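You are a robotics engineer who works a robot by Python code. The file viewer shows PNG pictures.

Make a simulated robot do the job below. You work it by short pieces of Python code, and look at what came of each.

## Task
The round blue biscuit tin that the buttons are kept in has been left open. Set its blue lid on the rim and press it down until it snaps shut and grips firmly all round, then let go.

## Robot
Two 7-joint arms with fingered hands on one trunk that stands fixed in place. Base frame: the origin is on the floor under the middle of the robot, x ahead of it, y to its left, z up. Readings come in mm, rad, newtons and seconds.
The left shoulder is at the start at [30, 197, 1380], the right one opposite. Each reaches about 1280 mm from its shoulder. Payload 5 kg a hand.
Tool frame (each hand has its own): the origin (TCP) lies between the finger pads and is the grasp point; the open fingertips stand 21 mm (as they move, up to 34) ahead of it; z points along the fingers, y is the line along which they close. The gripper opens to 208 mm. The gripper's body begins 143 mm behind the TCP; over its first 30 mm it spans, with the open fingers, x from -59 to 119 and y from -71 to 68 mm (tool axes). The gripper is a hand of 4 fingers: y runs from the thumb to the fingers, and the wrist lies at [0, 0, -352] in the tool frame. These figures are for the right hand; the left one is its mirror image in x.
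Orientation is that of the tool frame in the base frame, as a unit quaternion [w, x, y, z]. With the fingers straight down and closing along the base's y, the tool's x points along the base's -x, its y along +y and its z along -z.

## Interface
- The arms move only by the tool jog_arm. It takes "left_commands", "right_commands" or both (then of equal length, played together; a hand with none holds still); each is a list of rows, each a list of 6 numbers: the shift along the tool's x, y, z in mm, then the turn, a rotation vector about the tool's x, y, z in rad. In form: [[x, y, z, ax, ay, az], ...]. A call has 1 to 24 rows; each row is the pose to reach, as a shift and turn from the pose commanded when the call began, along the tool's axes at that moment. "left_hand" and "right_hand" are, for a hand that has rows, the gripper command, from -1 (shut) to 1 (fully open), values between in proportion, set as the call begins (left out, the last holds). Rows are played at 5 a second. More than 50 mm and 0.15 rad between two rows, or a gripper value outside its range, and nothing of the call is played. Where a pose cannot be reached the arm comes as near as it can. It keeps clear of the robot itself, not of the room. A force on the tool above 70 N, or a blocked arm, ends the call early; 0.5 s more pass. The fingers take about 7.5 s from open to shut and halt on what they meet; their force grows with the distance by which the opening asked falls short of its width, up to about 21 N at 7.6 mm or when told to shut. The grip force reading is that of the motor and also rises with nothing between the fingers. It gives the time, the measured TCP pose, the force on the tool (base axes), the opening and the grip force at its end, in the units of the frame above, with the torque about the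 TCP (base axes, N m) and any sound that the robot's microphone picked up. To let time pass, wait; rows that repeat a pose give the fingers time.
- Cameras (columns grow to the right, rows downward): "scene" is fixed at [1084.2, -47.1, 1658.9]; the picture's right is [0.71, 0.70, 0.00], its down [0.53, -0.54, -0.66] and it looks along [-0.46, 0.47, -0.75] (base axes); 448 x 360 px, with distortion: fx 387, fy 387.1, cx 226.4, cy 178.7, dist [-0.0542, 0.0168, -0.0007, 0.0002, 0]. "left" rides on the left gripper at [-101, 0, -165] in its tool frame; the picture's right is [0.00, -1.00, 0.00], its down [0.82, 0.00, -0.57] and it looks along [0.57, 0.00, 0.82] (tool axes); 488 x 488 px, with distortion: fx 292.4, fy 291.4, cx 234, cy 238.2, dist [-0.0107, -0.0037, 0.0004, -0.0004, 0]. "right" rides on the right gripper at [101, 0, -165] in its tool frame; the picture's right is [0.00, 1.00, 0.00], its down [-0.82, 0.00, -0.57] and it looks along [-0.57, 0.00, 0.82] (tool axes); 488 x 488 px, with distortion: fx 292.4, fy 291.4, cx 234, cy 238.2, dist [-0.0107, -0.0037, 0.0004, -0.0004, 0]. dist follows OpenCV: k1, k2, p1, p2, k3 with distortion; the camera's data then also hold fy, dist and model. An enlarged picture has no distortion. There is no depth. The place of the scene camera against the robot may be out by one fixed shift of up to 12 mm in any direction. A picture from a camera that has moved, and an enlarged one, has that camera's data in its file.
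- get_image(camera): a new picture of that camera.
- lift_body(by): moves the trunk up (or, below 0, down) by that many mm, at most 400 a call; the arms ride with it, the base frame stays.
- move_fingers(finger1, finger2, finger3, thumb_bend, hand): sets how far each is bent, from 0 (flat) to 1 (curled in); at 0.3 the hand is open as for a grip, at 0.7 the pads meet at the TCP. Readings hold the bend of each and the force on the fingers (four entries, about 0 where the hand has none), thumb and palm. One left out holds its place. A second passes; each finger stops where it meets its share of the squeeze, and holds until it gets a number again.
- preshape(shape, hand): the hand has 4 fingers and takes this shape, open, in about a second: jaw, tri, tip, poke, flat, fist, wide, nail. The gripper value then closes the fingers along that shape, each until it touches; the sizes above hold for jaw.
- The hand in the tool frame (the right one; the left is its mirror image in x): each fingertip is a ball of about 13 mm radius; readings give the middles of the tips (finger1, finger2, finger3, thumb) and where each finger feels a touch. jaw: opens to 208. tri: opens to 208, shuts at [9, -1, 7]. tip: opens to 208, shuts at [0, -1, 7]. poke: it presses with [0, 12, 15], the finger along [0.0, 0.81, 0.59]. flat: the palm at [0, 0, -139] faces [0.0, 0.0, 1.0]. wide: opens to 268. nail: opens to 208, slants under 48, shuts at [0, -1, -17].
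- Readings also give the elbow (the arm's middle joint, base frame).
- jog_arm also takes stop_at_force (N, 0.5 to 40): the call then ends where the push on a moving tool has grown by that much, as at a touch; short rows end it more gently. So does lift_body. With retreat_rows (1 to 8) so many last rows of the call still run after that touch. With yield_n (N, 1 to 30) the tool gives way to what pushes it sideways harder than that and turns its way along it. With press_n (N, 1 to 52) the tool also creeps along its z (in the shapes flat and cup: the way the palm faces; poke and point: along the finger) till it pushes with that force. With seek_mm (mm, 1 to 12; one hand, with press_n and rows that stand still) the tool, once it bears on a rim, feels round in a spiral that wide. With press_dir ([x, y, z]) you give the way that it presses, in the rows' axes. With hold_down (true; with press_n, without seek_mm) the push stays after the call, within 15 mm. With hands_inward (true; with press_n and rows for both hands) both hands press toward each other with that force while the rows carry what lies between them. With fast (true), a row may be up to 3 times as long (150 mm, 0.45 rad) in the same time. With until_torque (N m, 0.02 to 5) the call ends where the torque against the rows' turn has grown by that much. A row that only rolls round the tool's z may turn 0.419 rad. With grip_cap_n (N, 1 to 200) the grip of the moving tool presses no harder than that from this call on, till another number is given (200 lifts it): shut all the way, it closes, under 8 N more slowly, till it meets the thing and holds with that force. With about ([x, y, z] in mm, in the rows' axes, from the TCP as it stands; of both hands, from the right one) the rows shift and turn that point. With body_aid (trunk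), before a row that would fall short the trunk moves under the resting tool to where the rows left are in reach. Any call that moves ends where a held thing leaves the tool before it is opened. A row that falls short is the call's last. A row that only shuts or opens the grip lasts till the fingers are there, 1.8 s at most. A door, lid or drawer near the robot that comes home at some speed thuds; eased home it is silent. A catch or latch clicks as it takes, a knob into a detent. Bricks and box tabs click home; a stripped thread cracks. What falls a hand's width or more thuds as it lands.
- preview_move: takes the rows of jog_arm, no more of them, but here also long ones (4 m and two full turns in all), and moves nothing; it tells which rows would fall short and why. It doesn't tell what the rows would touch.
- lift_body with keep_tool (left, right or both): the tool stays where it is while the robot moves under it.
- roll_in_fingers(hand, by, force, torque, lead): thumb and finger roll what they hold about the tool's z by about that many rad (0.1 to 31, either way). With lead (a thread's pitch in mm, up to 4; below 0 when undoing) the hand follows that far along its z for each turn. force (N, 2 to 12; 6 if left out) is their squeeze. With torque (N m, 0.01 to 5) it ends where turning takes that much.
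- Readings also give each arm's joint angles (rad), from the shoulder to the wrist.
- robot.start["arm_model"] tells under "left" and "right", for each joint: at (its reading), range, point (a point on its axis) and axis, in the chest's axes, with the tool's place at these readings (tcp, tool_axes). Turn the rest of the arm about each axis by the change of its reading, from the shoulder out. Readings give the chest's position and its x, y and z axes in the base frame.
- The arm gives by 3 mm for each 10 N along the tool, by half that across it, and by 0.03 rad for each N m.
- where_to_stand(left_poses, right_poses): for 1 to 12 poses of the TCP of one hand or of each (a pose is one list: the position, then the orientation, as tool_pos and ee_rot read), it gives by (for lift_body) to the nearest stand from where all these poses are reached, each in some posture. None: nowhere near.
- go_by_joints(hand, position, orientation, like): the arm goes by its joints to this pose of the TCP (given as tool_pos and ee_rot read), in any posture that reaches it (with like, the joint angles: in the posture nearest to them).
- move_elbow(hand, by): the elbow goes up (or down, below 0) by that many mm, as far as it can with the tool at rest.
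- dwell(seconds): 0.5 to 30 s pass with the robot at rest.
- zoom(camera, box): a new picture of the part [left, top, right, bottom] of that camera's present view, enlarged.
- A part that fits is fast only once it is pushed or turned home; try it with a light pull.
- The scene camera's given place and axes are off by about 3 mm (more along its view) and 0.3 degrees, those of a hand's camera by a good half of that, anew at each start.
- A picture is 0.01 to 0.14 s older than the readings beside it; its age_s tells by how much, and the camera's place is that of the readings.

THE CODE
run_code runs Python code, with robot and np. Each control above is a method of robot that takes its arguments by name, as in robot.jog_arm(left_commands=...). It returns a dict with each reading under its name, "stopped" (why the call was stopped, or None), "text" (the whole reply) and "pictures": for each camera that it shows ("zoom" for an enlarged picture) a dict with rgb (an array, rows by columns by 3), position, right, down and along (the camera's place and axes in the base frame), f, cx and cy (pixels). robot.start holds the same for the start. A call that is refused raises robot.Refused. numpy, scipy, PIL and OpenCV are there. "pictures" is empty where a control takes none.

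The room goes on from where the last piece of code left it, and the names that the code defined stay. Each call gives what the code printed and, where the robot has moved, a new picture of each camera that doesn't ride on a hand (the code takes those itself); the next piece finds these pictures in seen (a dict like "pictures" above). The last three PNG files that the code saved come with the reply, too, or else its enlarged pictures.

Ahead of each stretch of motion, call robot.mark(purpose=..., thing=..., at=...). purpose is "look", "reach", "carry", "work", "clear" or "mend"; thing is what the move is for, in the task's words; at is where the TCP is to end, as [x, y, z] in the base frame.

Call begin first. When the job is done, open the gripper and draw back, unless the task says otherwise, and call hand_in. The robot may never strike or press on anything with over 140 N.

Request:
begin()

```text
The code runs in /workdir/runs/start0.
t: 0.0
left_tool_pos: [426.5, 494.5, 1158.1]
left_ee_rot: [-0.001, 0.0, 1.0, -0.001]
left_ft_force: [0.4, -0.1, 0.2]
left_ft_torque: [-0.01, 0.02, 0.01]
left_opening: 207.8
left_gripper_force: 0.2
left_shape: jaw
left_bend: [0.3, 0.3, 0.3, 0.3]
left_finger forces: [0.0, 0.0, 0.0, 0.0, 0.0, 0.1]
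left_fingertips: [[-37.5, 116.7, 7.7], [-0.6, 116.5, 7.7], [37.5, 117.1, 8.4], [0.5, -119.6, 6.2]]
left_joint angles: [0.316, 0.089, -0.23, 2.166, -0.415, 0.744, 1.314]
left_elbow: [103.9, 394.3, 1811.2]
right_tool_pos: [734.3, 52.7, 1152.5]
right_ee_rot: [0.0, -0.001, 1.0, 0.0]
right_ft_force: [0.5, 0.4, -0.2]
right_ft_torque: [0.0, 0.01, -0.03]
right_opening: 208.0
right_gripper_force: 0.0
right_shape: jaw
right_bend: [0.3, 0.3, 0.3, 0.3]
right_finger forces: [0.0, 0.1, 0.0, 0.0, 0.1, 0.1]
right_fingertips: [[37.6, 115.6, 9.1], [0.1, 115.8, 9.2], [-36.8, 116.2, 8.9], [0.6, -118.8, 6.2]]
right_joint angles: [-0.59, 0.869, -0.34, 1.424, -0.084, 1.0, -1.171]
right_elbow: [362.5, -100.0, 1713.0]
trunk travel left (down, up): [-232.0, 258.0]
chest position: [4.8, 3.3, 1377.8]
chest axes: [[1.0, 0.0, -0.0034], [0.0, 1.0, -0.002], [0.0034, 0.002, 1.0]]
at 0 s; pictures: scene
```

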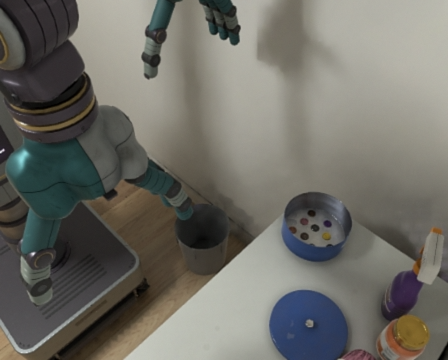

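```python
from PIL import Image
import json
print({k:(v if k not in('pictures','text') else None) for k,v in robot.start.items()})
def save(p,name,scale=1):
    im=Image.fromarray(np.asarray(p['rgb']).astype(np.uint8))
    if scale!=1: im=im.resize((im.width*scale,im.height*scale),Image.LANCZOS)
    im.save(name)
P={}
for c in ['left','right']:
    r=robot.get_image(camera=c); P[c]=r['pictures'][c]; save(P[c],c+'.png',2)
    print({k:v for k,v in P[c].items() if k!='rgb'})
r=robot.zoom(camera='scene',box=[240,160,448,360]); P['z']=r['pictures']['zoom']; save(P['z'],'z.png',2)
print({k:v for k,v in P['z'].items() if k!='rgb'}, P['z']['rgb'].shape)
```

```text
{'stopped': None, 'text': None, 't': 0.0, 'left_tool_pos': [426.5, 494.5, 1158.1], 'left_ee_rot': [-0.001, 0.0, 1.0, -0.001], 'left_ft_force': [0.4, -0.1, 0.2], 'left_ft_torque': [-0.01, 0.02, 0.01], 'left_opening': 207.8, 'left_gripper_force': 0.2, 'left_shape': 'jaw', 'left_bend': [0.3, 0.3, 0.3, 0.3], 'left_finger forces': [0.0, 0.0, 0.0, 0.0, 0.0, 0.1], 'left_fingertips': [[-37.5, 116.7, 7.7], [-0.6, 116.5, 7.7], [37.5, 117.1, 8.4], [0.5, -119.6, 6.2]], 'left_joint angles': [0.316, 0.089, -0.23, 2.166, -0.415, 0.744, 1.314], 'left_elbow': [103.9, 394.3, 1811.2], 'right_tool_pos': [734.3, 52.7, 1152.5], 'right_ee_rot': [0.0, -0.001, 1.0, 0.0], 'right_ft_force': [0.5, 0.4, -0.2], 'right_ft_torque': [0.0, 0.01, -0.03], 'right_opening': 208.0, 'right_gripper_force': 0.0, 'right_shape': 'jaw', 'right_bend': [0.3, 0.3, 0.3, 0.3], 'right_finger forces': [0.0, 0.1, 0.0, 0.0, 0.1, 0.1], 'right_fingertips': [[37.6, 115.6, 9.1], [0.1, 115.8, 9.2], [-36.8, 116.2, 8.9], [0.6, -118.8, 6.2]], 'right_joint angles': [-0.59, 0.869, -0.34, 1.424, -0.084, 1.0, -1.171], 'right_elbow': [362.5, -100.0, 1713.0], 'trunk travel left (down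, up)': [-232.0, 258.0], 'chest position': [4.8, 3.3, 1377.8], 'chest axes': [[1.0, 0.0, -0.0034], [0.0, 1.0, -0.002], [0.0034, 0.002, 1.0]], 'pictures': None, 'arm_model': {'left': {'at': [0.3166, 0.08971, -0.23073, 2.16613, -0.41539, 0.74334, 1.31353], 'range': [[-2.25147, 2.25147], [-1.46608, 2.05949], [-2.56563, 2.56563], [0.03491, 2.56563], [-2.86234, 2.86234], [-2.00713, 2.00713], [-3.00197, 3.00197]], 'point': [[25.9, 133.4, -165.1], [25.3, 194.1, 2.2], [37.1, 246.6, 135.3], [101.2, 388.9, 434.7], [217.8, 437.6, 358.1], [415.6, 490.0, 138.3], [416.0, 490.2, 68.3]], 'axis': [[-0.0032, 0.341, 0.9401], [-0.3103, 0.8933, -0.3251], [-0.082, -0.3659, -0.9271], [-0.5186, 0.81, -0.2738], [-0.6587, -0.1743, 0.7319], [-0.2545, 0.9671, 0.0013], [-0.0058, -0.0029, 1.0]], 'slides': [False, False, False, False, False, False, False], 'tcp': [417.6, 491.0, -213.8], 'tool_axes': [[-1.0, 0.0, -0.0058], [0.0, 1.0, 0.0029], [0.0058, 0.0029, -1.0]]}, 'right': {'at': [-0.5894, 0.86917, -0.33982, 1.42384, -0.08412, 0.99972, -1.17199], 'range': [[-2.25147, 2.25147], [-1.46608, 2.05949], [-2.56563, 2.56563], [0.03491, 2.56563], [-2.86234, 2.86234], [-2.00713, 2.00713], [-3.00197, 3.00197]], 'point': [[25.9, -138.3, -165.7], [25.3, -199.7, 1.4], [116.0, -174.4, 109.7], [357.7, -102.3, 334.2], [490.3, -50.3, 294.9], [724.0, 48.3, 134.3], [724.5, 48.5, 64.3]], 'axis': [[0.0032, 0.3448, -0.9387], [-0.5569, 0.7803, 0.2847], [0.6323, 0.176, 0.7545], [-0.3456, 0.9357, 0.0713], [0.7785, 0.3283, -0.5349], [-0.3883, 0.9215, 0.0004], [0.006, 0.003, -1.0]], 'slides': [False, False, False, False, False, False, False], 'tcp': [726.2, 49.3, -217.8], 'tool_axes': [[-1.0, 0.0, -0.006], [0.0, 1.0, 0.003], [0.006, 0.003, -1.0]]}}}
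{'position': array([ 526.3,  495.6, 1321.7]), 'right': array([ 0.0056, -1.    ,  0.0017]), 'down': array([-0.8194, -0.0035,  0.5733]), 'along': array([-0.5733, -0.0046, -0.8194]), 'f': 292.4, 'cx': 234.0, 'cy': 238.2, 'fy': 291.4, 'dist': array([-0.0107, -0.0037,  0.0004, -0.0004,  0.    ]), 'model': 'radial', 'age_s': 0.02}
{'position': array([ 633.1,   54.9, 1316.9]), 'right': array([5.3e-03, 1.0e+00, 5.0e-04]), 'down': array([ 0.82  , -0.0046,  0.5723]), 'along': array([ 0.5723, -0.0025, -0.8201]), 'f': 292.4, 'cx': 234.0, 'cy': 238.2, 'fy': 291.4, 'dist': array([-0.0107, -0.0037,  0.0004, -0.0004,  0.    ]), 'model': 'radial', 'age_s': 0.045}
{'position': array([1084.2,  -47.1, 1658.9]), 'right': array([0.7126, 0.7015, 0.    ]), 'down': array([ 0.5278, -0.5362, -0.6587]), 'along': array([-0.4621,  0.4694, -0.7524]), 'f': 675.8, 'cx': 36.1, 'cy': 33.0, 'age_s': 0.086} (358, 448, 3)
at 0 s; pictures: left.png, right.png, z.png
```

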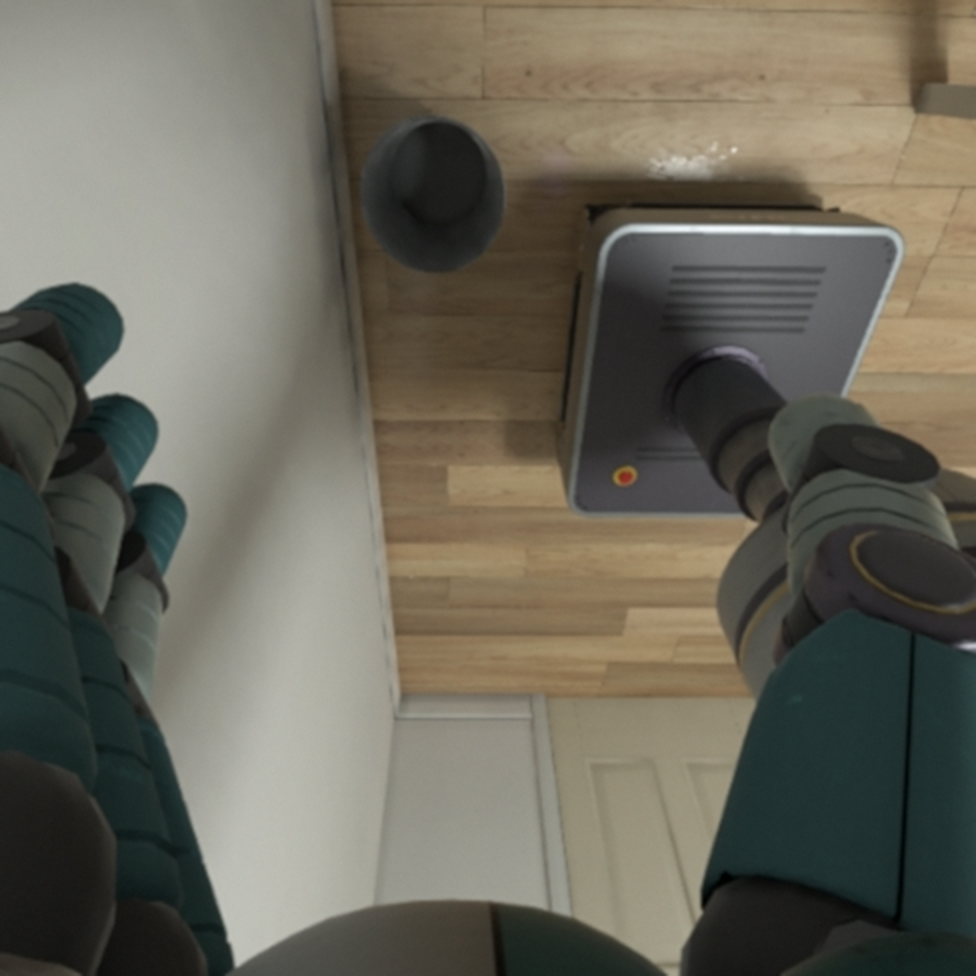

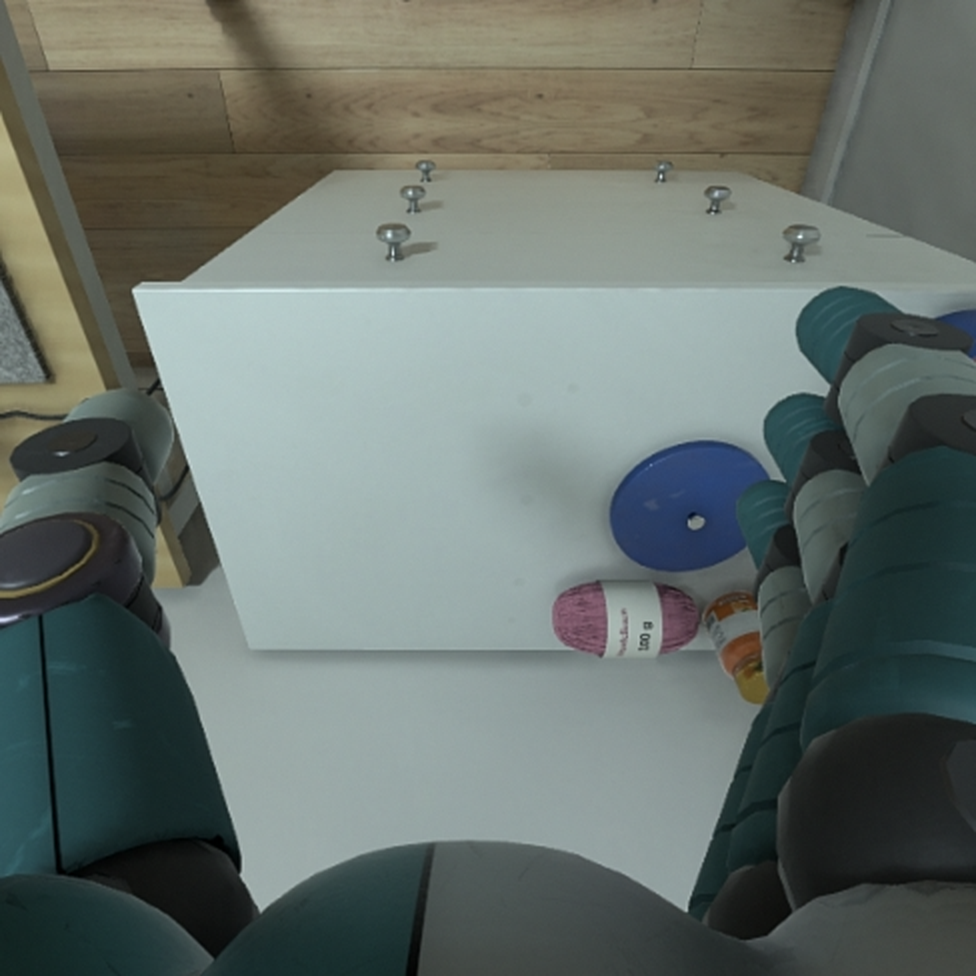

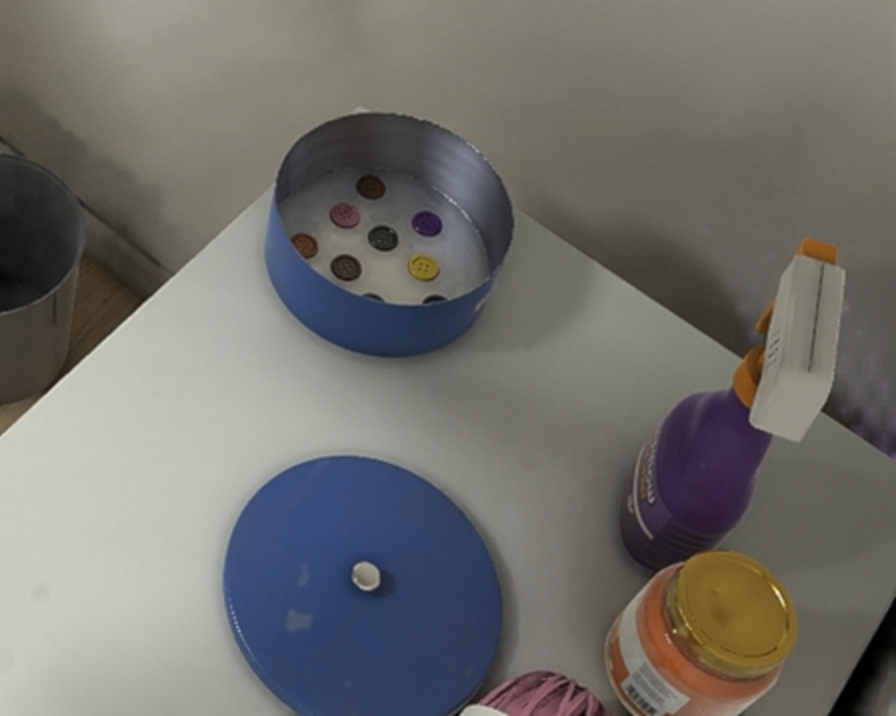

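```python
def zoom(cam,box,name=None,scale=2):
    r=robot.zoom(camera=cam,box=box); p=r['pictures']['zoom']
    if name: save(p,name+'.png',scale); P[name]=p
    print(name,{k:v for k,v in p.items() if k!='rgb'}, p['rgb'].shape)
    return p
zoom('scene',[266,184,366,264],'tin_s')
zoom('scene',[260,280,360,360],'lid_s')
zoom('right',[295,205,395,305],'lid_r')
```

```text
tin_s {'position': array([1084.2,  -47.1, 1658.9]), 'right': array([0.7126, 0.7015, 0.    ]), 'down': array([ 0.5278, -0.5362, -0.6587]), 'along': array([-0.4621,  0.4694, -0.7524]), 'f': 1711.4, 'cx': -175.5, 'cy': -23.1, 'age_s': 0.086} (358, 448, 3)
lid_s {'position': array([1084.2,  -47.1, 1658.9]), 'right': array([0.7126, 0.7015, 0.    ]), 'down': array([ 0.5278, -0.5362, -0.6587]), 'along': array([-0.4621,  0.4694, -0.7524]), 'f': 1673.8, 'cx': -143.2, 'cy': -440.1, 'age_s': 0.086} (358, 448, 3)
lid_r {'position': array([ 633.1,   54.9, 1316.9]), 'right': array([5.3e-03, 1.0e+00, 5.0e-04]), 'down': array([ 0.82  , -0.0046,  0.5723]), 'along': array([ 0.5723, -0.0025, -0.8201]), 'f': 1415.3, 'cx': -295.2, 'cy': 162.1, 'age_s': 0.045} (488, 488, 3)
at 0 s; pictures: tin_s.png, lid_s.png, lid_r.png
```

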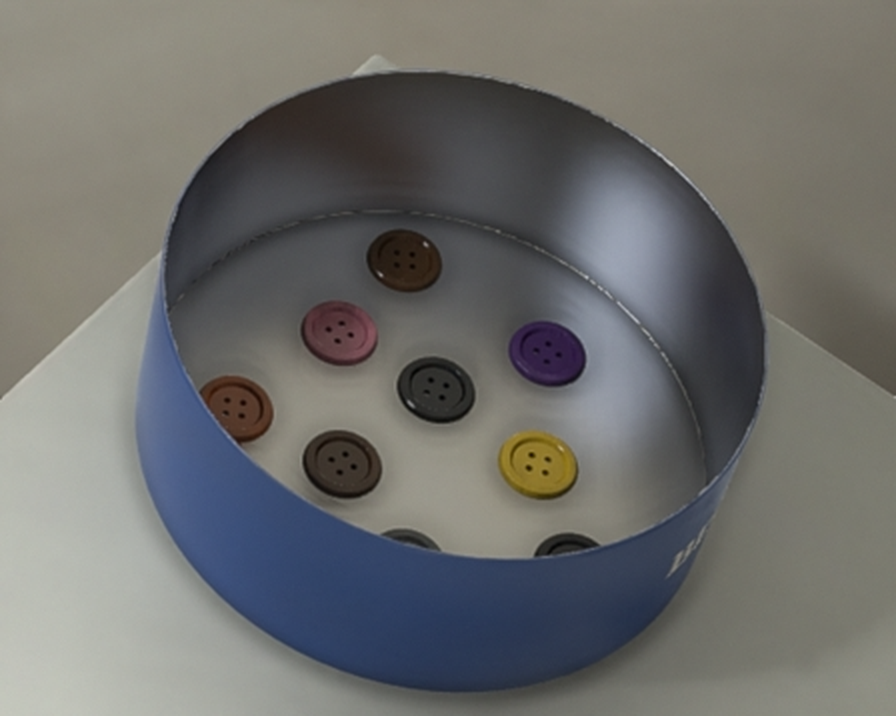

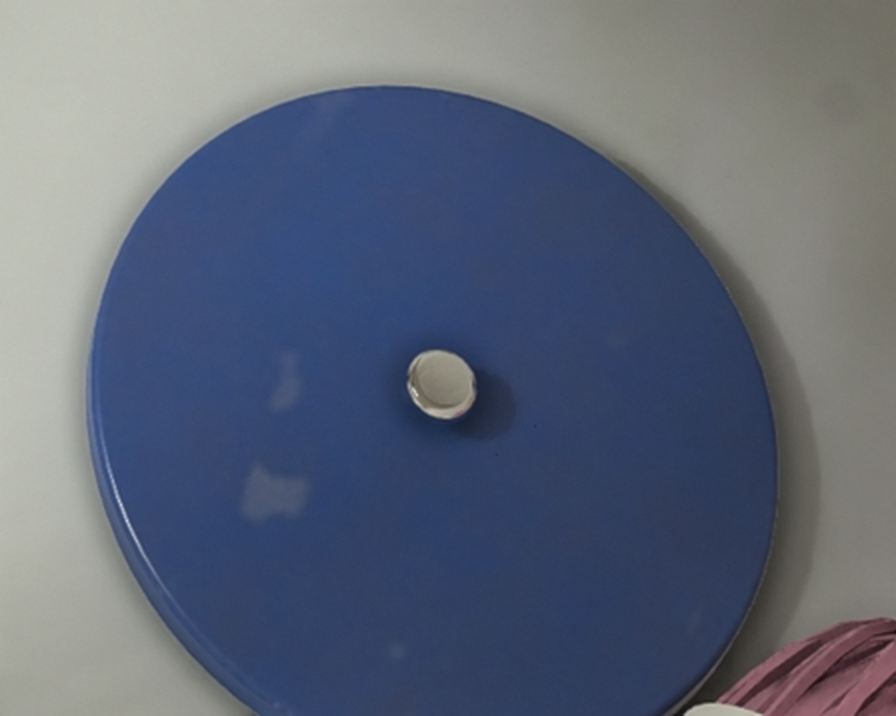

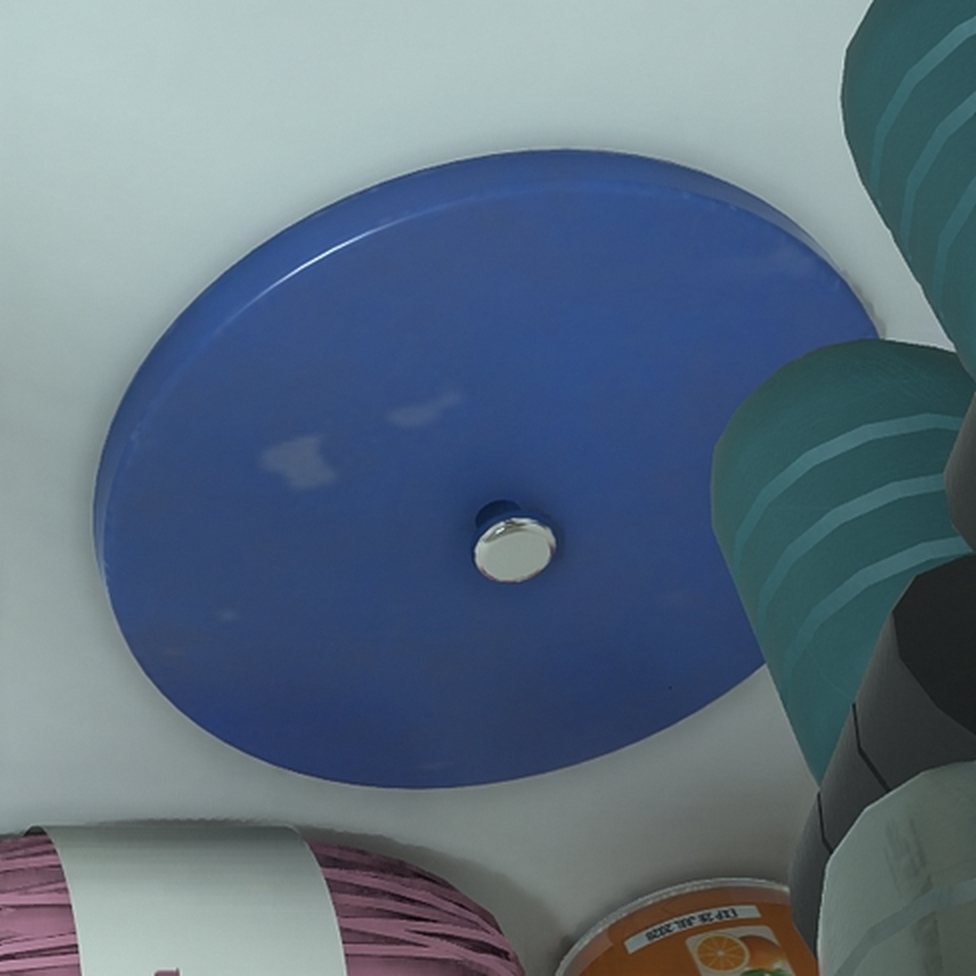

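```python
import cv2
from scipy.optimize import least_squares
from scipy.spatial.transform import Rotation as Rot
def ray(p,u,v,s=1):
    u=(u+0.5)/s-0.5; v=(v+0.5)/s-0.5
    fy=p.get('fy',p['f'])
    if 'dist' in p and p['dist'] is not None:
        K=np.array([[p['f'],0,p['cx']],[0,fy,p['cy']],[0,0,1.]])
        x,y=cv2.undistortPoints(np.array([[[u,v]]],float),K,np.array(p['dist'],float))[0,0]
    else: x,y=(u-p['cx'])/p['f'],(v-p['cy'])/fy
    d=np.array(p['along'])+x*np.array(p['right'])+y*np.array(p['down'])
    return np.array(p['position'],float),d/np.linalg.norm(d)
def tri(*rays):
    A=np.zeros((3,3));b=np.zeros(3)
    for o,d in rays:
        M=np.eye(3)-np.outer(d,d);A+=M;b+=M@o
    X=np.linalg.solve(A,b)
    return X.round(1),[round(float(np.linalg.norm(np.cross(X-o,d))),1) for o,d in rays]
def onz(r,z):
    o,d=r; return o+d*(z-o[2])/d[2]
def proj(p,X,s=1):
    X=np.atleast_2d(X)-np.array(p['position'])
    z=X@np.array(p['along']);x=X@np.array(p['right'])/z;y=X@np.array(p['down'])/z
    if 'dist' in p and p['dist'] is not None:
        k1,k2,p1,p2,k3=p['dist'];r2=x*x+y*y;g=1+k1*r2+k2*r2*r2+k3*r2**3
        x,y=x*g+2*p1*x*y+p2*(r2+2*x*x),y*g+p1*(r2+2*y*y)+2*p2*x*y
    u=p['f']*x+p['cx'];v=p.get('fy',p['f'])*y+p['cy']
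    return np.stack([(u+0.5)*s-0.5,(v+0.5)*s-0.5],1)
print('knob',tri(ray(P['lid_s'],442,381,2),ray(P['lid_r'],515,553,2)))
print('mark1',tri(ray(P['lid_s'],276,494,2),ray(P['lid_r'],301,462,2)))
print('mark2',tri(ray(P['lid_s'],397,651,2),ray(P['lid_r'],228,616,2)))
print('dot',tri(ray(P['lid_s'],535,425,2),ray(P['lid_r'],670,688,2)))
print('table spot',tri(ray(P['z'],40,592,2),ray(P['right'],573,387,2)))
```

```text
knob (array([999.6, 279.2, 875. ]), [2.6, 2.6])
mark1 (array([986.2, 236.6, 861.8]), [2.3, 2.3])
mark2 (array([1027.3,  228.4,  861.8]), [2.3, 2.3])
dot (array([1019.9,  294.9,  889.6]), [11.4, 11.4])
table spot (array([863.8, 147.6, 848.1]), [1.3, 1.3])
at 0 s; pictures: none, as the robot has not moved
```

```python
def fitc(pts):
    pts=np.array(pts)[:,:2]
    f=lambda q:np.linalg.norm(pts-q[:2],axis=1)-q[2]
    s=least_squares(f,[*pts.mean(0),80]);return s.x.round(1),round(float(np.sqrt(np.mean(s.fun**2))),2)
rim=[(163,270),(175,210),(220,143),(290,97),(360,74),(430,70),(500,79),(570,102),(640,141),(700,194),(745,262),(766,340),(758,410),(715,485),(660,523),(600,546),(520,559),(440,553),(380,536),(310,503),(240,446),(200,393),(170,330)]
bot=[(137,430),(150,490),(200,570),(260,625),(330,666),(400,686),(470,692),(540,683),(600,660),(660,615)]
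for z in [890,900,910,920]:
    print(z,fitc([onz(ray(P['tin_s'],*q,2),z) for q in rim]))
for z in [840,845,850]:
    print('bot',z,fitc([onz(ray(P['tin_s'],*q,2),z) for q in bot]))
lid=[(92,340),(120,245),(170,175),(240,122),(310,95),(380,85),(460,94),(540,120),(620,168),(700,248),(755,345),(777,450),(768,555),(730,640),(680,700)]
for z in [855,860,865]:
    print('lid',z,fitc([onz(ray(P['lid_s'],*q,2),z) for q in lid[2:-2]]))
lidr=[(108,600),(135,665),(200,733),(300,774),(420,789),(540,774),(640,742),(740,684)]
for z in [855,860,865]:
    print('lidr top',z,fitc([onz(ray(P['lid_r'],*q,2),z) for q in lidr]))
lidb=[(97,480),(130,380),(200,295),(300,222),(420,168),(560,149),(680,167),(780,215)]
for z in [840,845,850]:
    print('lidr bot',z,fitc([onz(ray(P['lid_r'],*q,2),z) for q in lidb]))
zoom('right',[335,248,360,273],'knob_r')
zoom('scene',[298,314,323,334],'knob_s')
save(seen['scene'] if 'seen' in globals() and 'scene' in seen else robot.start['pictures']['scene'],'scene.png',3)
```

```text
890 (array([859.4, 499. ,  81.6]), 0.28)
900 (array([862.3, 491.9,  80.5]), 0.27)
910 (array([865.2, 484.8,  79.4]), 0.27)
920 (array([868.2, 477.7,  78.4]), 0.27)
bot 840 (array([864.6, 487.2,  80.1]), 0.26)
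bot 845 (array([866. , 484. ,  79.6]), 0.26)
bot 850 (array([867.3, 480.7,  79.1]), 0.26)
lid 855 (array([998.9, 284.1,  81. ]), 0.17)
lid 860 (array([999.4, 282.1,  80.5]), 0.17)
lid 865 (array([999.9, 280. ,  80. ]), 0.16)
lidr top 855 (array([1002.8,  279.2,   81.4]), 0.3)
lidr top 860 (array([998.8, 276.8,  80.5]), 0.3)
lidr top 865 (array([994.8, 274.4,  79.6]), 0.29)
lidr bot 840 (array([1005.4,  280.1,   80.3]), 0.3)
lidr bot 845 (array([1001.5,  277.8,   79.4]), 0.29)
lidr bot 850 (array([997.6, 275.4,  78.6]), 0.29)
knob_r {'position': array([ 633.1,   54.9, 1316.9]), 'right': array([5.3e-03, 1.0e+00, 5.0e-04]), 'down': array([ 0.82  , -0.0046,  0.5723]), 'along': array([ 0.5723, -0.0025, -0.8201]), 'f': 4357.6, 'cx': -1451.3, 'cy': -90.0, 'age_s': 0.045} (488, 488, 3)
knob_s {'position': array([1084.2,  -47.1, 1658.9]), 'right': array([0.7126, 0.7015, 0.    ]), 'down': array([ 0.5278, -0.5362, -0.6587]), 'along': array([-0.4621,  0.4694, -0.7524]), 'f': 5882.4, 'cx': -1068.3, 'cy': -2053.2, 'age_s': 0.086} (358, 448, 3)
at 0 s; pictures: knob_r.png, knob_s.png, scene.png
```

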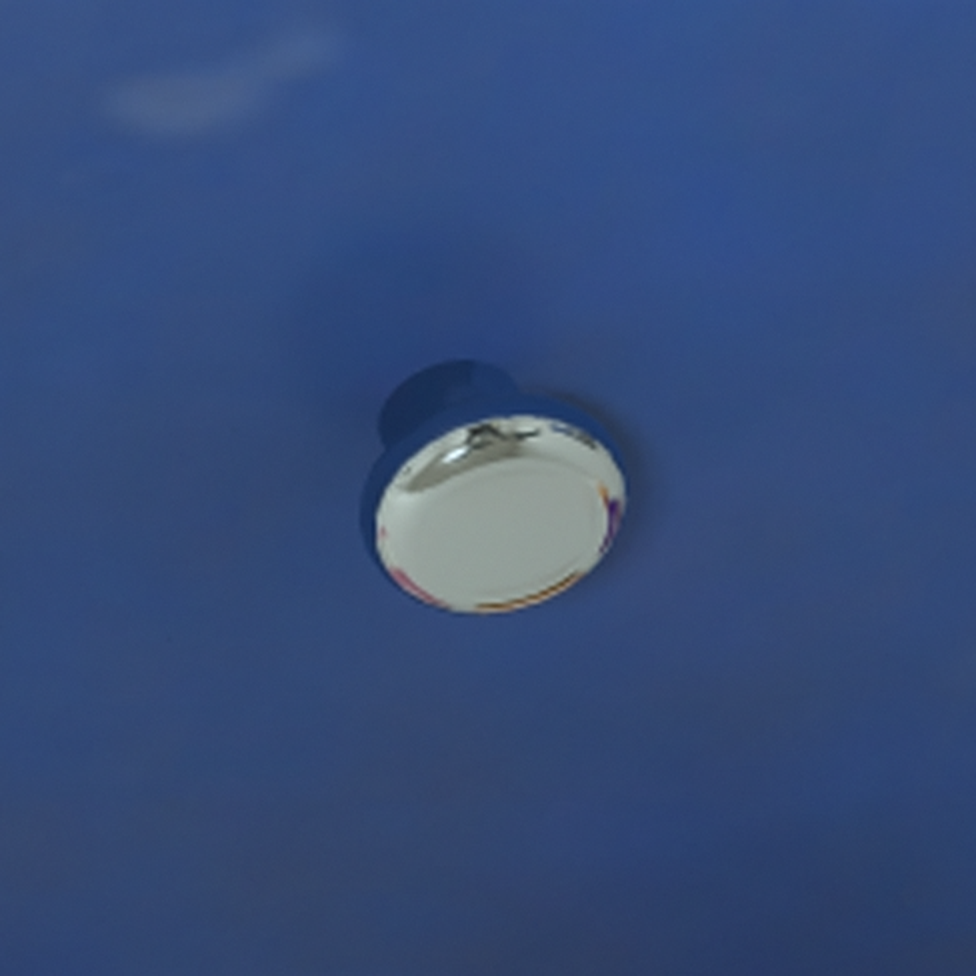

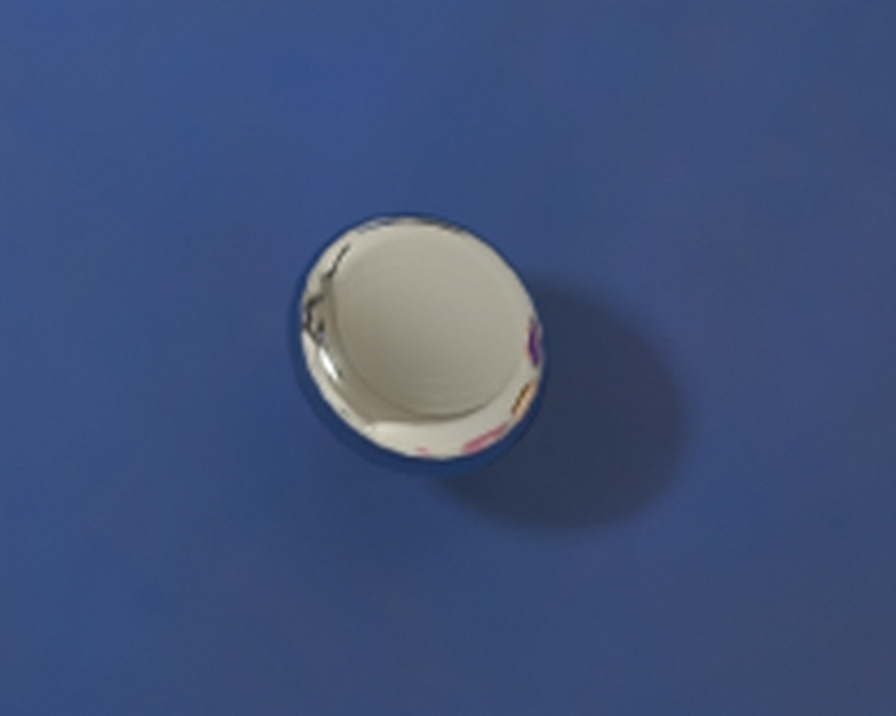

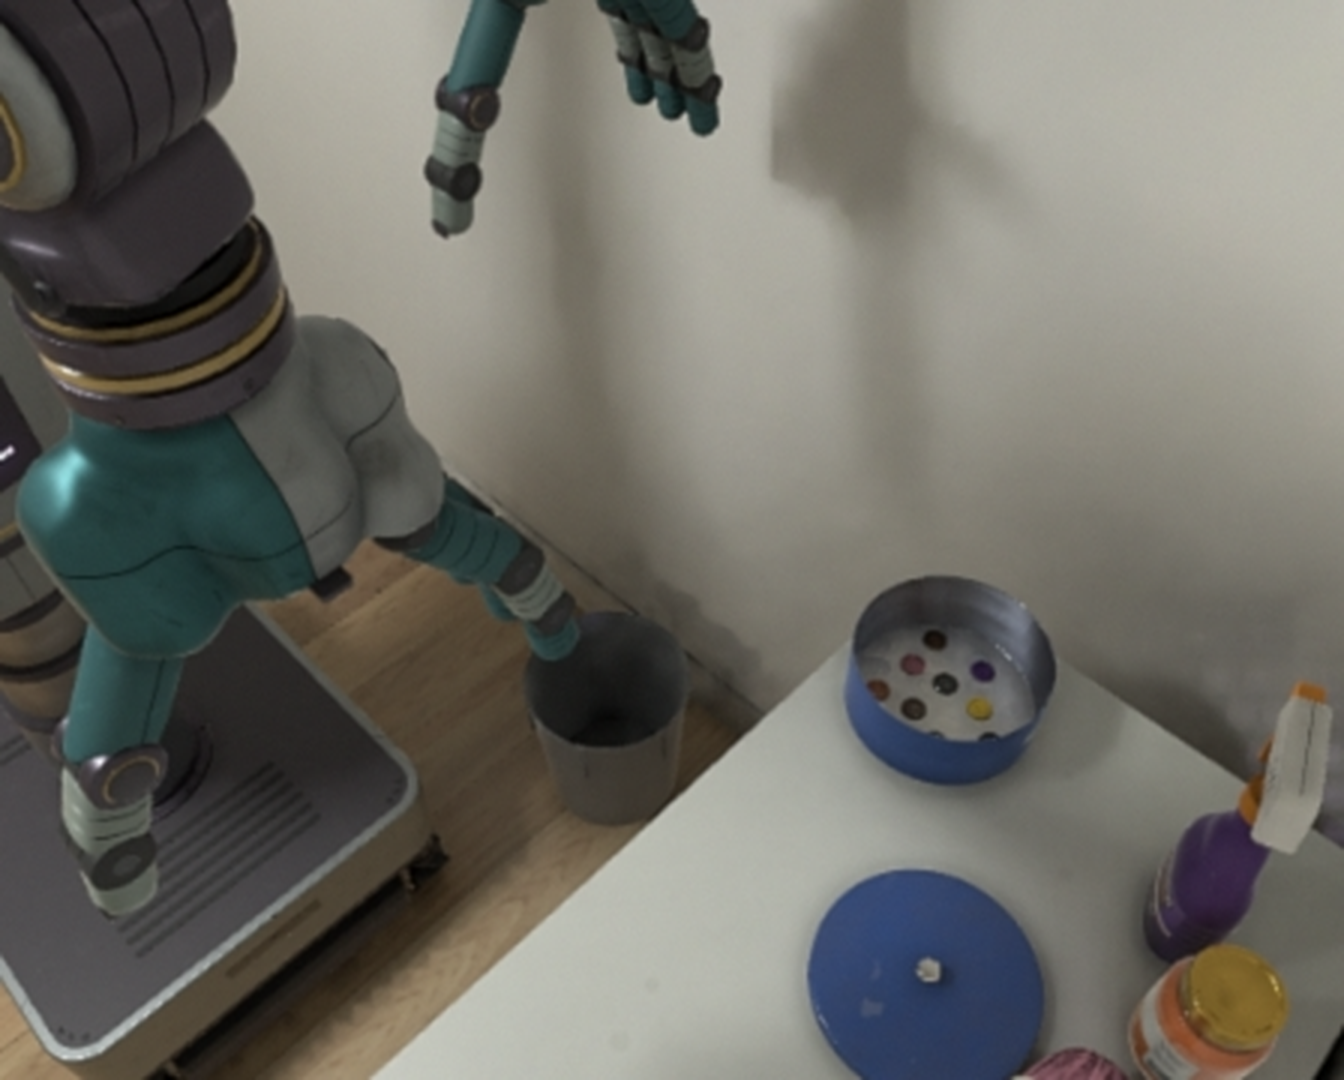

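```python
print('stem base',fitc([onz(ray(P['knob_r'],*q,2),860) for q in [(381,445),(379,420),(395,390),(425,368),(465,359),(500,368),(520,390)]]))
for z in [870,873,876,879]:
    print(z,'top flat r',fitc([onz(ray(P['knob_r'],*q,2),z) for q in [(410,545),(430,500),(470,472),(530,458),(585,478),(603,520),(580,565),(520,597),(460,600),(420,577)]]),
      'top flat s',fitc([onz(ray(P['knob_s'],*q,2),z) for q in [(332,300),(350,255),(410,232),(480,255),(520,320),(510,385),(450,416),(390,400),(345,355)]]))
# wall
for q in [(338,60),(352,300),(398,690)]:
    print('wall base',onz(ray(P['left'],*q,2),0).round())
print('wall r',onz(ray(P['right'],815,170,2),0).round())
for q in [(358,108),(0,437),(895,455)]:
    print('table',onz(ray(P['z'],*q,2),845).round())
print('spray base',onz(ray(P['z'],675,530,2),845).round())
for z in [1050,1080,1100]:
    print('spray head',onz(ray(P['z'],818,250,2),z).round(),onz(ray(P['z'],790,425,2),z).round())
print('jar',tri(ray(P['z'],735,610,2),ray(P['right'],765,690,2)))
print('yarn',onz(ray(P['right'],555,620,2),880).round(),onz(ray(P['right'],630,582,2),870).round())
def Rq(q): return Rot.from_quat([q[1],q[2],q[3],q[0]])
def qR(R): q=R.as_quat(); return [float(q[3]),float(q[0]),float(q[1]),float(q[2])]
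R0=Rq([0,0,1,0])
def ori(tilt,yaw=0): return Rot.from_euler('z',yaw,degrees=True)*Rot.from_euler('y',-tilt,degrees=True)*R0
for t in [0,6,9,12,15,20]:
    q=qR(ori(t))
    r=robot.where_to_stand(left_poses=[[1000,278,880]+q,[1000,278,960]+q,[866,482,935]+q])
    print(t,ori(t).apply([0,0,1]).round(2),r['text'])
```

```text
stem base (array([1001.9,  278.3,    4.8]), 0.05)
870 top flat r (array([1003.7,  279.3,    6.2]), 0.06) top flat s (array([998.9, 284.4,   6.3]), 0.12)
873 top flat r (array([1001.2,  277.8,    6.2]), 0.06) top flat s (array([999.2, 283.2,   6.2]), 0.12)
876 top flat r (array([998.7, 276.3,   6.1]), 0.06) top flat s (array([999.6, 281.9,   6.2]), 0.12)
879 top flat r (array([996.2, 274.7,   6.1]), 0.06) top flat s (array([999.9, 280.7,   6.2]), 0.12)
wall base [544. 734.   0.]
wall base [ 94. 756.   0.]
wall base [-1368.   744.     0.]
wall r [796. 756.   0.]
table [773. 586. 845.]
table [774. 201. 845.]
table [1191.  594.  845.]
spray base [1115.  451.  845.]
spray head [1086.  520. 1050.] [1121.  412. 1050.]
spray head [1086.  492. 1080.] [1119.  390. 1080.]
spray head [1086.  473. 1100.] [1118.  375. 1100.]
jar (array([1153.3,  359.6,  956.8]), [4.9, 4.9])
yarn [1131.  148.  880.] [1083.  225.  870.]
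0 [ 0.  0. -1.] by: None
6 [ 0.1   0.   -0.99] by: None
9 [ 0.16  0.   -0.99] by: None
12 [ 0.21  0.   -0.98] by: None
15 [ 0.26  0.   -0.97] by: None
20 [ 0.34  0.   -0.94] by: -100.0
at 0 s; pictures: scene
```

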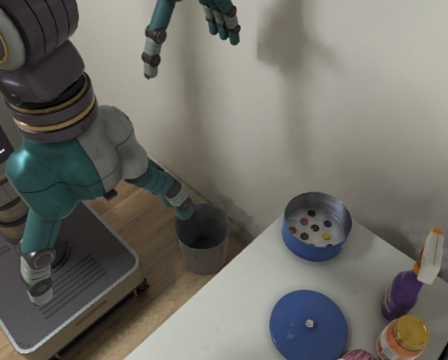

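```python
cur=robot.start
cmd={'p':np.array(cur['left_tool_pos']),'R':Rq(cur['left_ee_rot'])}
def rel(p,R):
    return [*map(float,cmd['R'].inv().apply(np.array(p)-cmd['p'])),*map(float,(cmd['R'].inv()*R).as_rotvec())]
for t in [12,15,17,20,23]:
    r=robot.preview_move(left_commands=[rel([880,350,1050],ori(t)),rel([996,278,885],ori(t))])
    print(t,r['text'])
for t in [16,17,18,19,20,21,22,23,24]:
    q=qR(ori(t))
    r=robot.where_to_stand(left_poses=[[996,278,885]+q,[985,290,950]+q,[862,482,935]+q])
    print(t,r['text'])
```

```text
12 every row is in reach
left fingertips at the last pose, as now bent (base frame): [[1032.0, 395.0, 887.0], [996.0, 395.0, 880.0], [960.0, 395.0, 872.0], [996.0, 158.0, 881.0]]
15 every row is in reach
left fingertips at the last pose, as now bent (base frame): [[1032.0, 395.0, 889.0], [996.0, 395.0, 880.0], [961.0, 395.0, 870.0], [996.0, 158.0, 881.0]]
17 every row is in reach
left fingertips at the last pose, as now bent (base frame): [[1032.0, 395.0, 891.0], [997.0, 395.0, 880.0], [961.0, 395.0, 869.0], [996.0, 158.0, 881.0]]
20 every row is in reach
left fingertips at the last pose, as now bent (base frame): [[1032.0, 395.0, 893.0], [997.0, 395.0, 880.0], [962.0, 395.0, 867.0], [996.0, 158.0, 881.0]]
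23 every row is in reach
left fingertips at the last pose, as now bent (base frame): [[1032.0, 395.0, 895.0], [997.0, 395.0, 880.0], [963.0, 395.0, 865.0], [997.0, 158.0, 881.0]]
16 by: -100.0
17 by: -100.0
18 by: -100.0
19 by: -100.0
20 by: -100.0
21 by: -100.0
22 by: -100.0
23 by: -100.0
24 by: -100.0
at 0 s; pictures: scene
```

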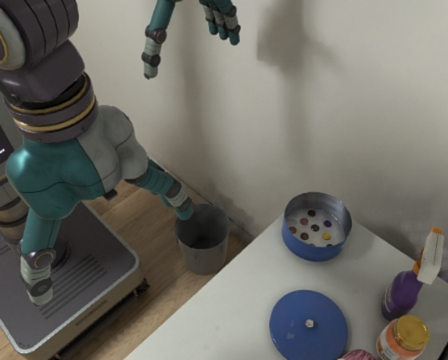

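```python
for t in [0,4,7,10,12]:
    r=robot.preview_move(left_commands=[rel([880,350,1050],ori(t)),rel([1000,278,882],ori(t))])
    print(t,r['text'])
```

```text
0 left hand would fall short: row 2 (row 2: the arm is stretched; short by 95.0 mm and 0.0 rad; no clear posture reaches the last pose from here; it does with the tool turned by [0.0, -0.524, 0.0] rad about the base axes; with body_aid the robot looks for a place from which the rows are in reach)
left fingertips at the last pose, as now bent (base frame): [[1035.0, 395.0, 876.0], [998.0, 395.0, 876.0], [961.0, 395.0, 876.0], [998.0, 158.0, 878.0]]
4 left hand would fall short: row 2 (row 2: the arm is stretched; short by 52.0 mm and 0.0 rad; no clear posture reaches the last pose from here; it does with the tool turned by [0.0, -0.524, 0.0] rad about the base axes; with body_aid the robot looks for a place from which the rows are in reach)
left fingertips at the last pose, as now bent (base frame): [[1036.0, 395.0, 879.0], [999.0, 395.0, 876.0], [962.0, 395.0, 874.0], [999.0, 158.0, 878.0]]
7 left hand would fall short: row 2 (row 2: the arm is stretched; short by 23.0 mm and 0.0 rad; no clear posture reaches the last pose from here; it does with the tool turned by [0.0, -0.262, 0.0] rad about the base axes; with body_aid the robot looks for a place from which the rows are in reach)
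left fingertips at the last pose, as now bent (base frame): [[1036.0, 395.0, 881.0], [999.0, 395.0, 876.0], [963.0, 395.0, 872.0], [999.0, 158.0, 878.0]]
10 every row is in reach
left fingertips at the last pose, as now bent (base frame): [[1036.0, 395.0, 883.0], [1000.0, 395.0, 876.0], [963.0, 395.0, 870.0], [999.0, 158.0, 878.0]]
12 every row is in reach
left fingertips at the last pose, as now bent (base frame): [[1036.0, 395.0, 884.0], [1000.0, 395.0, 877.0], [964.0, 396.0, 869.0], [1000.0, 158.0, 878.0]]
at 0 s; pictures: scene
```

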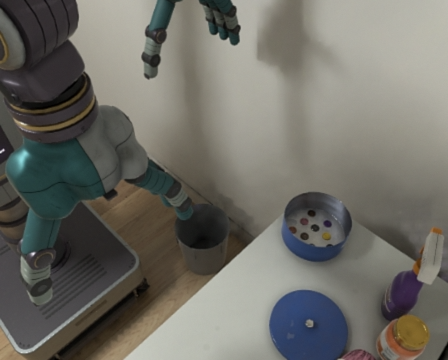

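```python
robot.mark(purpose='reach',thing='blue lid',at=[996,278,886])
r=robot.preshape(shape='tip',hand='left'); cur=r
print(r['text'])
```

```text
t: 0.9
left_tool_pos: [426.5, 494.2, 1158.2]
left_ee_rot: [-0.001, 0.0, 1.0, -0.001]
left_ft_force: [-0.1, 0.7, -0.3]
left_ft_torque: [0.01, 0.02, -0.03]
left_opening: 207.9
left_gripper_force: 0.1
left_shape: tip
left_bend: [0.01, 0.3, 0.01, 0.24]
left_finger forces: [0.1, 0.0, 0.0, 0.0, 0.0, 0.1]
left_fingertips: [[-37.1, 163.0, -17.8], [-0.6, 116.5, 7.7], [36.4, 163.1, -18.6], [0.5, -119.6, 6.2]]
left_joint angles: [0.316, 0.089, -0.23, 2.166, -0.415, 0.745, 1.314]
left_elbow: [103.9, 394.3, 1811.2]
right_tool_pos: [734.4, 52.4, 1152.8]
right_ee_rot: [-0.001, -0.001, 1.0, 0.0]
right_ft_force: [0.7, -0.3, 0.0]
right_ft_torque: [-0.02, 0.02, -0.02]
right_opening: 208.0
right_gripper_force: 0.0
right_shape: jaw
right_bend: [0.3, 0.3, 0.3, 0.3]
right_finger forces: [0.0, 0.1, 0.1, 0.0, 0.1, 0.0]
right_fingertips: [[37.6, 115.6, 9.1], [0.1, 115.8, 9.2], [-36.8, 116.2, 8.9], [0.6, -118.8, 6.2]]
right_joint angles: [-0.59, 0.869, -0.34, 1.422, -0.084, 1.002, -1.171]
right_elbow: [366.2, -100.6, 1711.4]
trunk travel left (down, up): [-232.0, 258.0]
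chest position: [5.1, 3.2, 1377.8]
chest axes: [[1.0, 0.0, -0.0034], [0.0, 1.0, -0.002], [0.0034, 0.002, 1.0]]
at 1 s; pictures: scene
```

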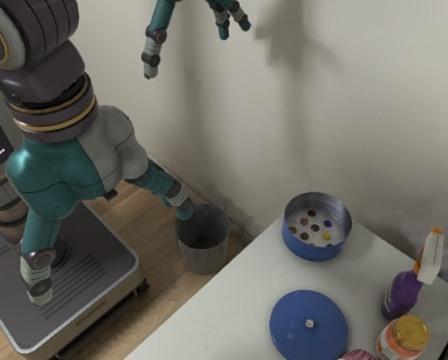

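```python
from scipy.spatial.transform import Slerp
from scipy.interpolate import CubicSpline
def brief(r):
    for k in ['stopped','t','left_tool_pos','left_ee_rot','left_ft_force','left_ft_torque','left_opening','left_gripper_force','left_finger forces','left_fingertips','left_joint angles','left_elbow','chest position']:
        print(k,r.get(k))
    for l in r['text'].splitlines():
        if not l.startswith(('left_','right_','t:','chest','trunk')): print('>>',l)
def bez(ctrl,s):
    c=[np.array(q,float) for q in ctrl]
    while len(c)>1: c=[a*(1-s)+b*s for a,b in zip(c[:-1],c[1:])]
    return c[0]
def plan(p,R=None,n=8,via=(),ease=True):
    R=cmd['R'] if R is None else R
    sl=Slerp([0,1],Rot.concatenate([cmd['R'],R]))
    ctrl=[cmd['p'],*via,p]
    ss=np.linspace(0,1,200);pts=np.array([bez(ctrl,s) for s in ss])
    L=np.r_[0,np.cumsum(np.linalg.norm(np.diff(pts,axis=0),axis=1))]+ss*1e-6
    rows=[]
    for i in range(1,n+1):
        u=i/n
        if ease: u=0.3*u+0.7*(0.5-0.5*np.cos(np.pi*u))
        u=min(u,1.0)
        rows.append(rel(bez(ctrl,np.interp(u*L[-1],L,ss)),sl(u)))
    return rows,np.array(p,float),R
def go(p,R=None,n=8,via=(),ease=True,hold=0,**kw):
    global cur
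    rows,p,R=plan(p,R,n,via,ease)
    rows+= [rows[-1]]*hold
    r=robot.jog_arm(left_commands=rows,**kw); cur=r
    if r['stopped'] or 'press_n' in kw:
        cmd['p']=np.array(r['left_tool_pos']);cmd['R']=Rq(r['left_ee_rot'])
    else: cmd['p']=p;cmd['R']=R
    brief(r);return r
RG=ori(17,-8)
rows,_,_=plan([920,332,1025],RG,20,via=[[760,420,1130]])
pv=robot.preview_move(left_commands=rows)['text'];print(pv)
if pv.startswith('every'):
    robot.mark(purpose='reach',thing='blue lid',at=[996,278,886])
    r=go([920,332,1025],RG,20,via=[[760,420,1130]],left_hand=-0.65)
    P['l1']=robot.get_image(camera='left')['pictures']['left'];save(P['l1'],'l1.png',2)
```

```text
every row is in reach
left fingertips at the last pose, as now bent (base frame): [[971.0, 489.0, 1056.0], [937.0, 448.0, 1020.0], [901.0, 499.0, 1034.0], [903.0, 213.0, 1021.0]]
stopped None
t 6.1
left_tool_pos [916.3, 333.4, 1026.6]
left_ee_rot [0.148, 0.069, 0.986, -0.01]
left_ft_force [0.1, 0.3, -0.2]
left_ft_torque [-0.02, 0.01, 0.02]
left_opening 37.0
left_gripper_force 0.1
left_finger forces [0.0, 0.0, 0.1, 0.0, 0.0, 0.0]
left_fingertips [[-36.8, 164.0, -20.2], [0.4, 30.8, 8.6], [37.1, 164.2, -19.5], [-0.3, -33.8, 5.3]]
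left_joint angles [0.143, 0.913, -0.068, 1.269, -0.319, 0.627, 1.431]
left_elbow [428.6, 342.3, 1602.6]
chest position [6.8, 2.9, 1378.1]
>> left joints allow a turn about the tool's z of: [4.887, -2.269]
at 6 s; pictures: scene, l1.png
```

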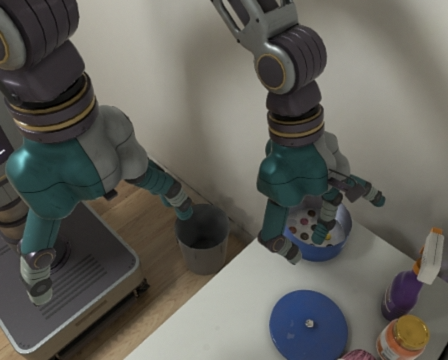

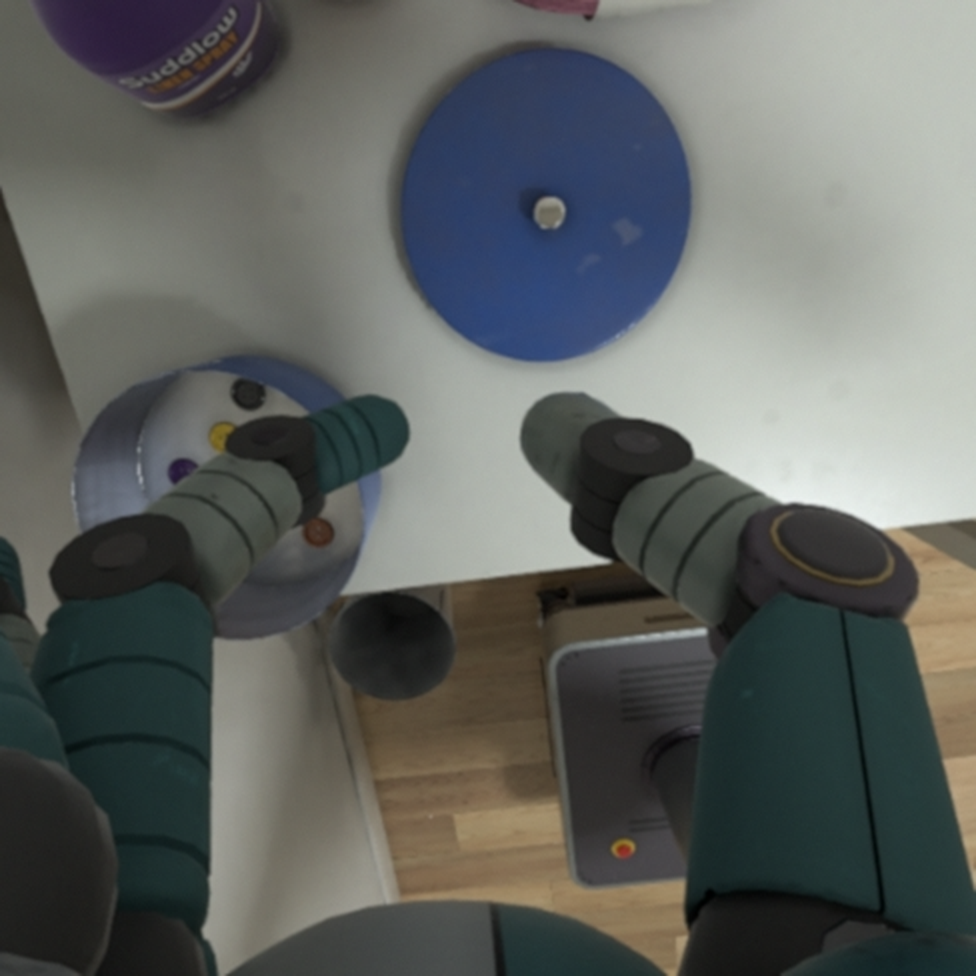

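```python
print({k:v for k,v in P['l1'].items() if k!='rgb'})
zoom('left',[28,165,198,335],'tin_l')
zoom('left',[190,18,358,186],'lid_l')
zoom('left',[258,90,290,122],'knob_l')
```

```text
{'position': array([ 964.6,  326.6, 1213. ]), 'right': array([-1.342e-01, -9.910e-01, -8.000e-04]), 'down': array([-0.9441,  0.1277,  0.3037]), 'along': array([-0.3009,  0.0416, -0.9527]), 'f': 292.4, 'cx': 234.0, 'cy': 238.2, 'fy': 291.4, 'dist': array([-0.0107, -0.0037,  0.0004, -0.0004,  0.    ]), 'model': 'radial', 'age_s': 0.022}
tin_l {'position': array([ 964.6,  326.6, 1213. ]), 'right': array([-1.342e-01, -9.910e-01, -8.000e-04]), 'down': array([-0.9441,  0.1277,  0.3037]), 'along': array([-0.3009,  0.0416, -0.9527]), 'f': 830.8, 'cx': 589.8, 'cy': 210.3, 'age_s': 0.022} (488, 488, 3)
lid_l {'position': array([ 964.6,  326.6, 1213. ]), 'right': array([-1.342e-01, -9.910e-01, -8.000e-04]), 'down': array([-0.9441,  0.1277,  0.3037]), 'along': array([-0.3009,  0.0416, -0.9527]), 'f': 833.4, 'cx': 128.2, 'cy': 637.2, 'age_s': 0.022} (488, 488, 3)
knob_l {'position': array([ 964.6,  326.6, 1213. ]), 'right': array([-1.342e-01, -9.910e-01, -8.000e-04]), 'down': array([-0.9441,  0.1277,  0.3037]), 'along': array([-0.3009,  0.0416, -0.9527]), 'f': 4357.6, 'cx': -354.5, 'cy': 2227.4, 'age_s': 0.022} (488, 488, 3)
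at 6 s; pictures: tin_l.png, lid_l.png, knob_l.png
```

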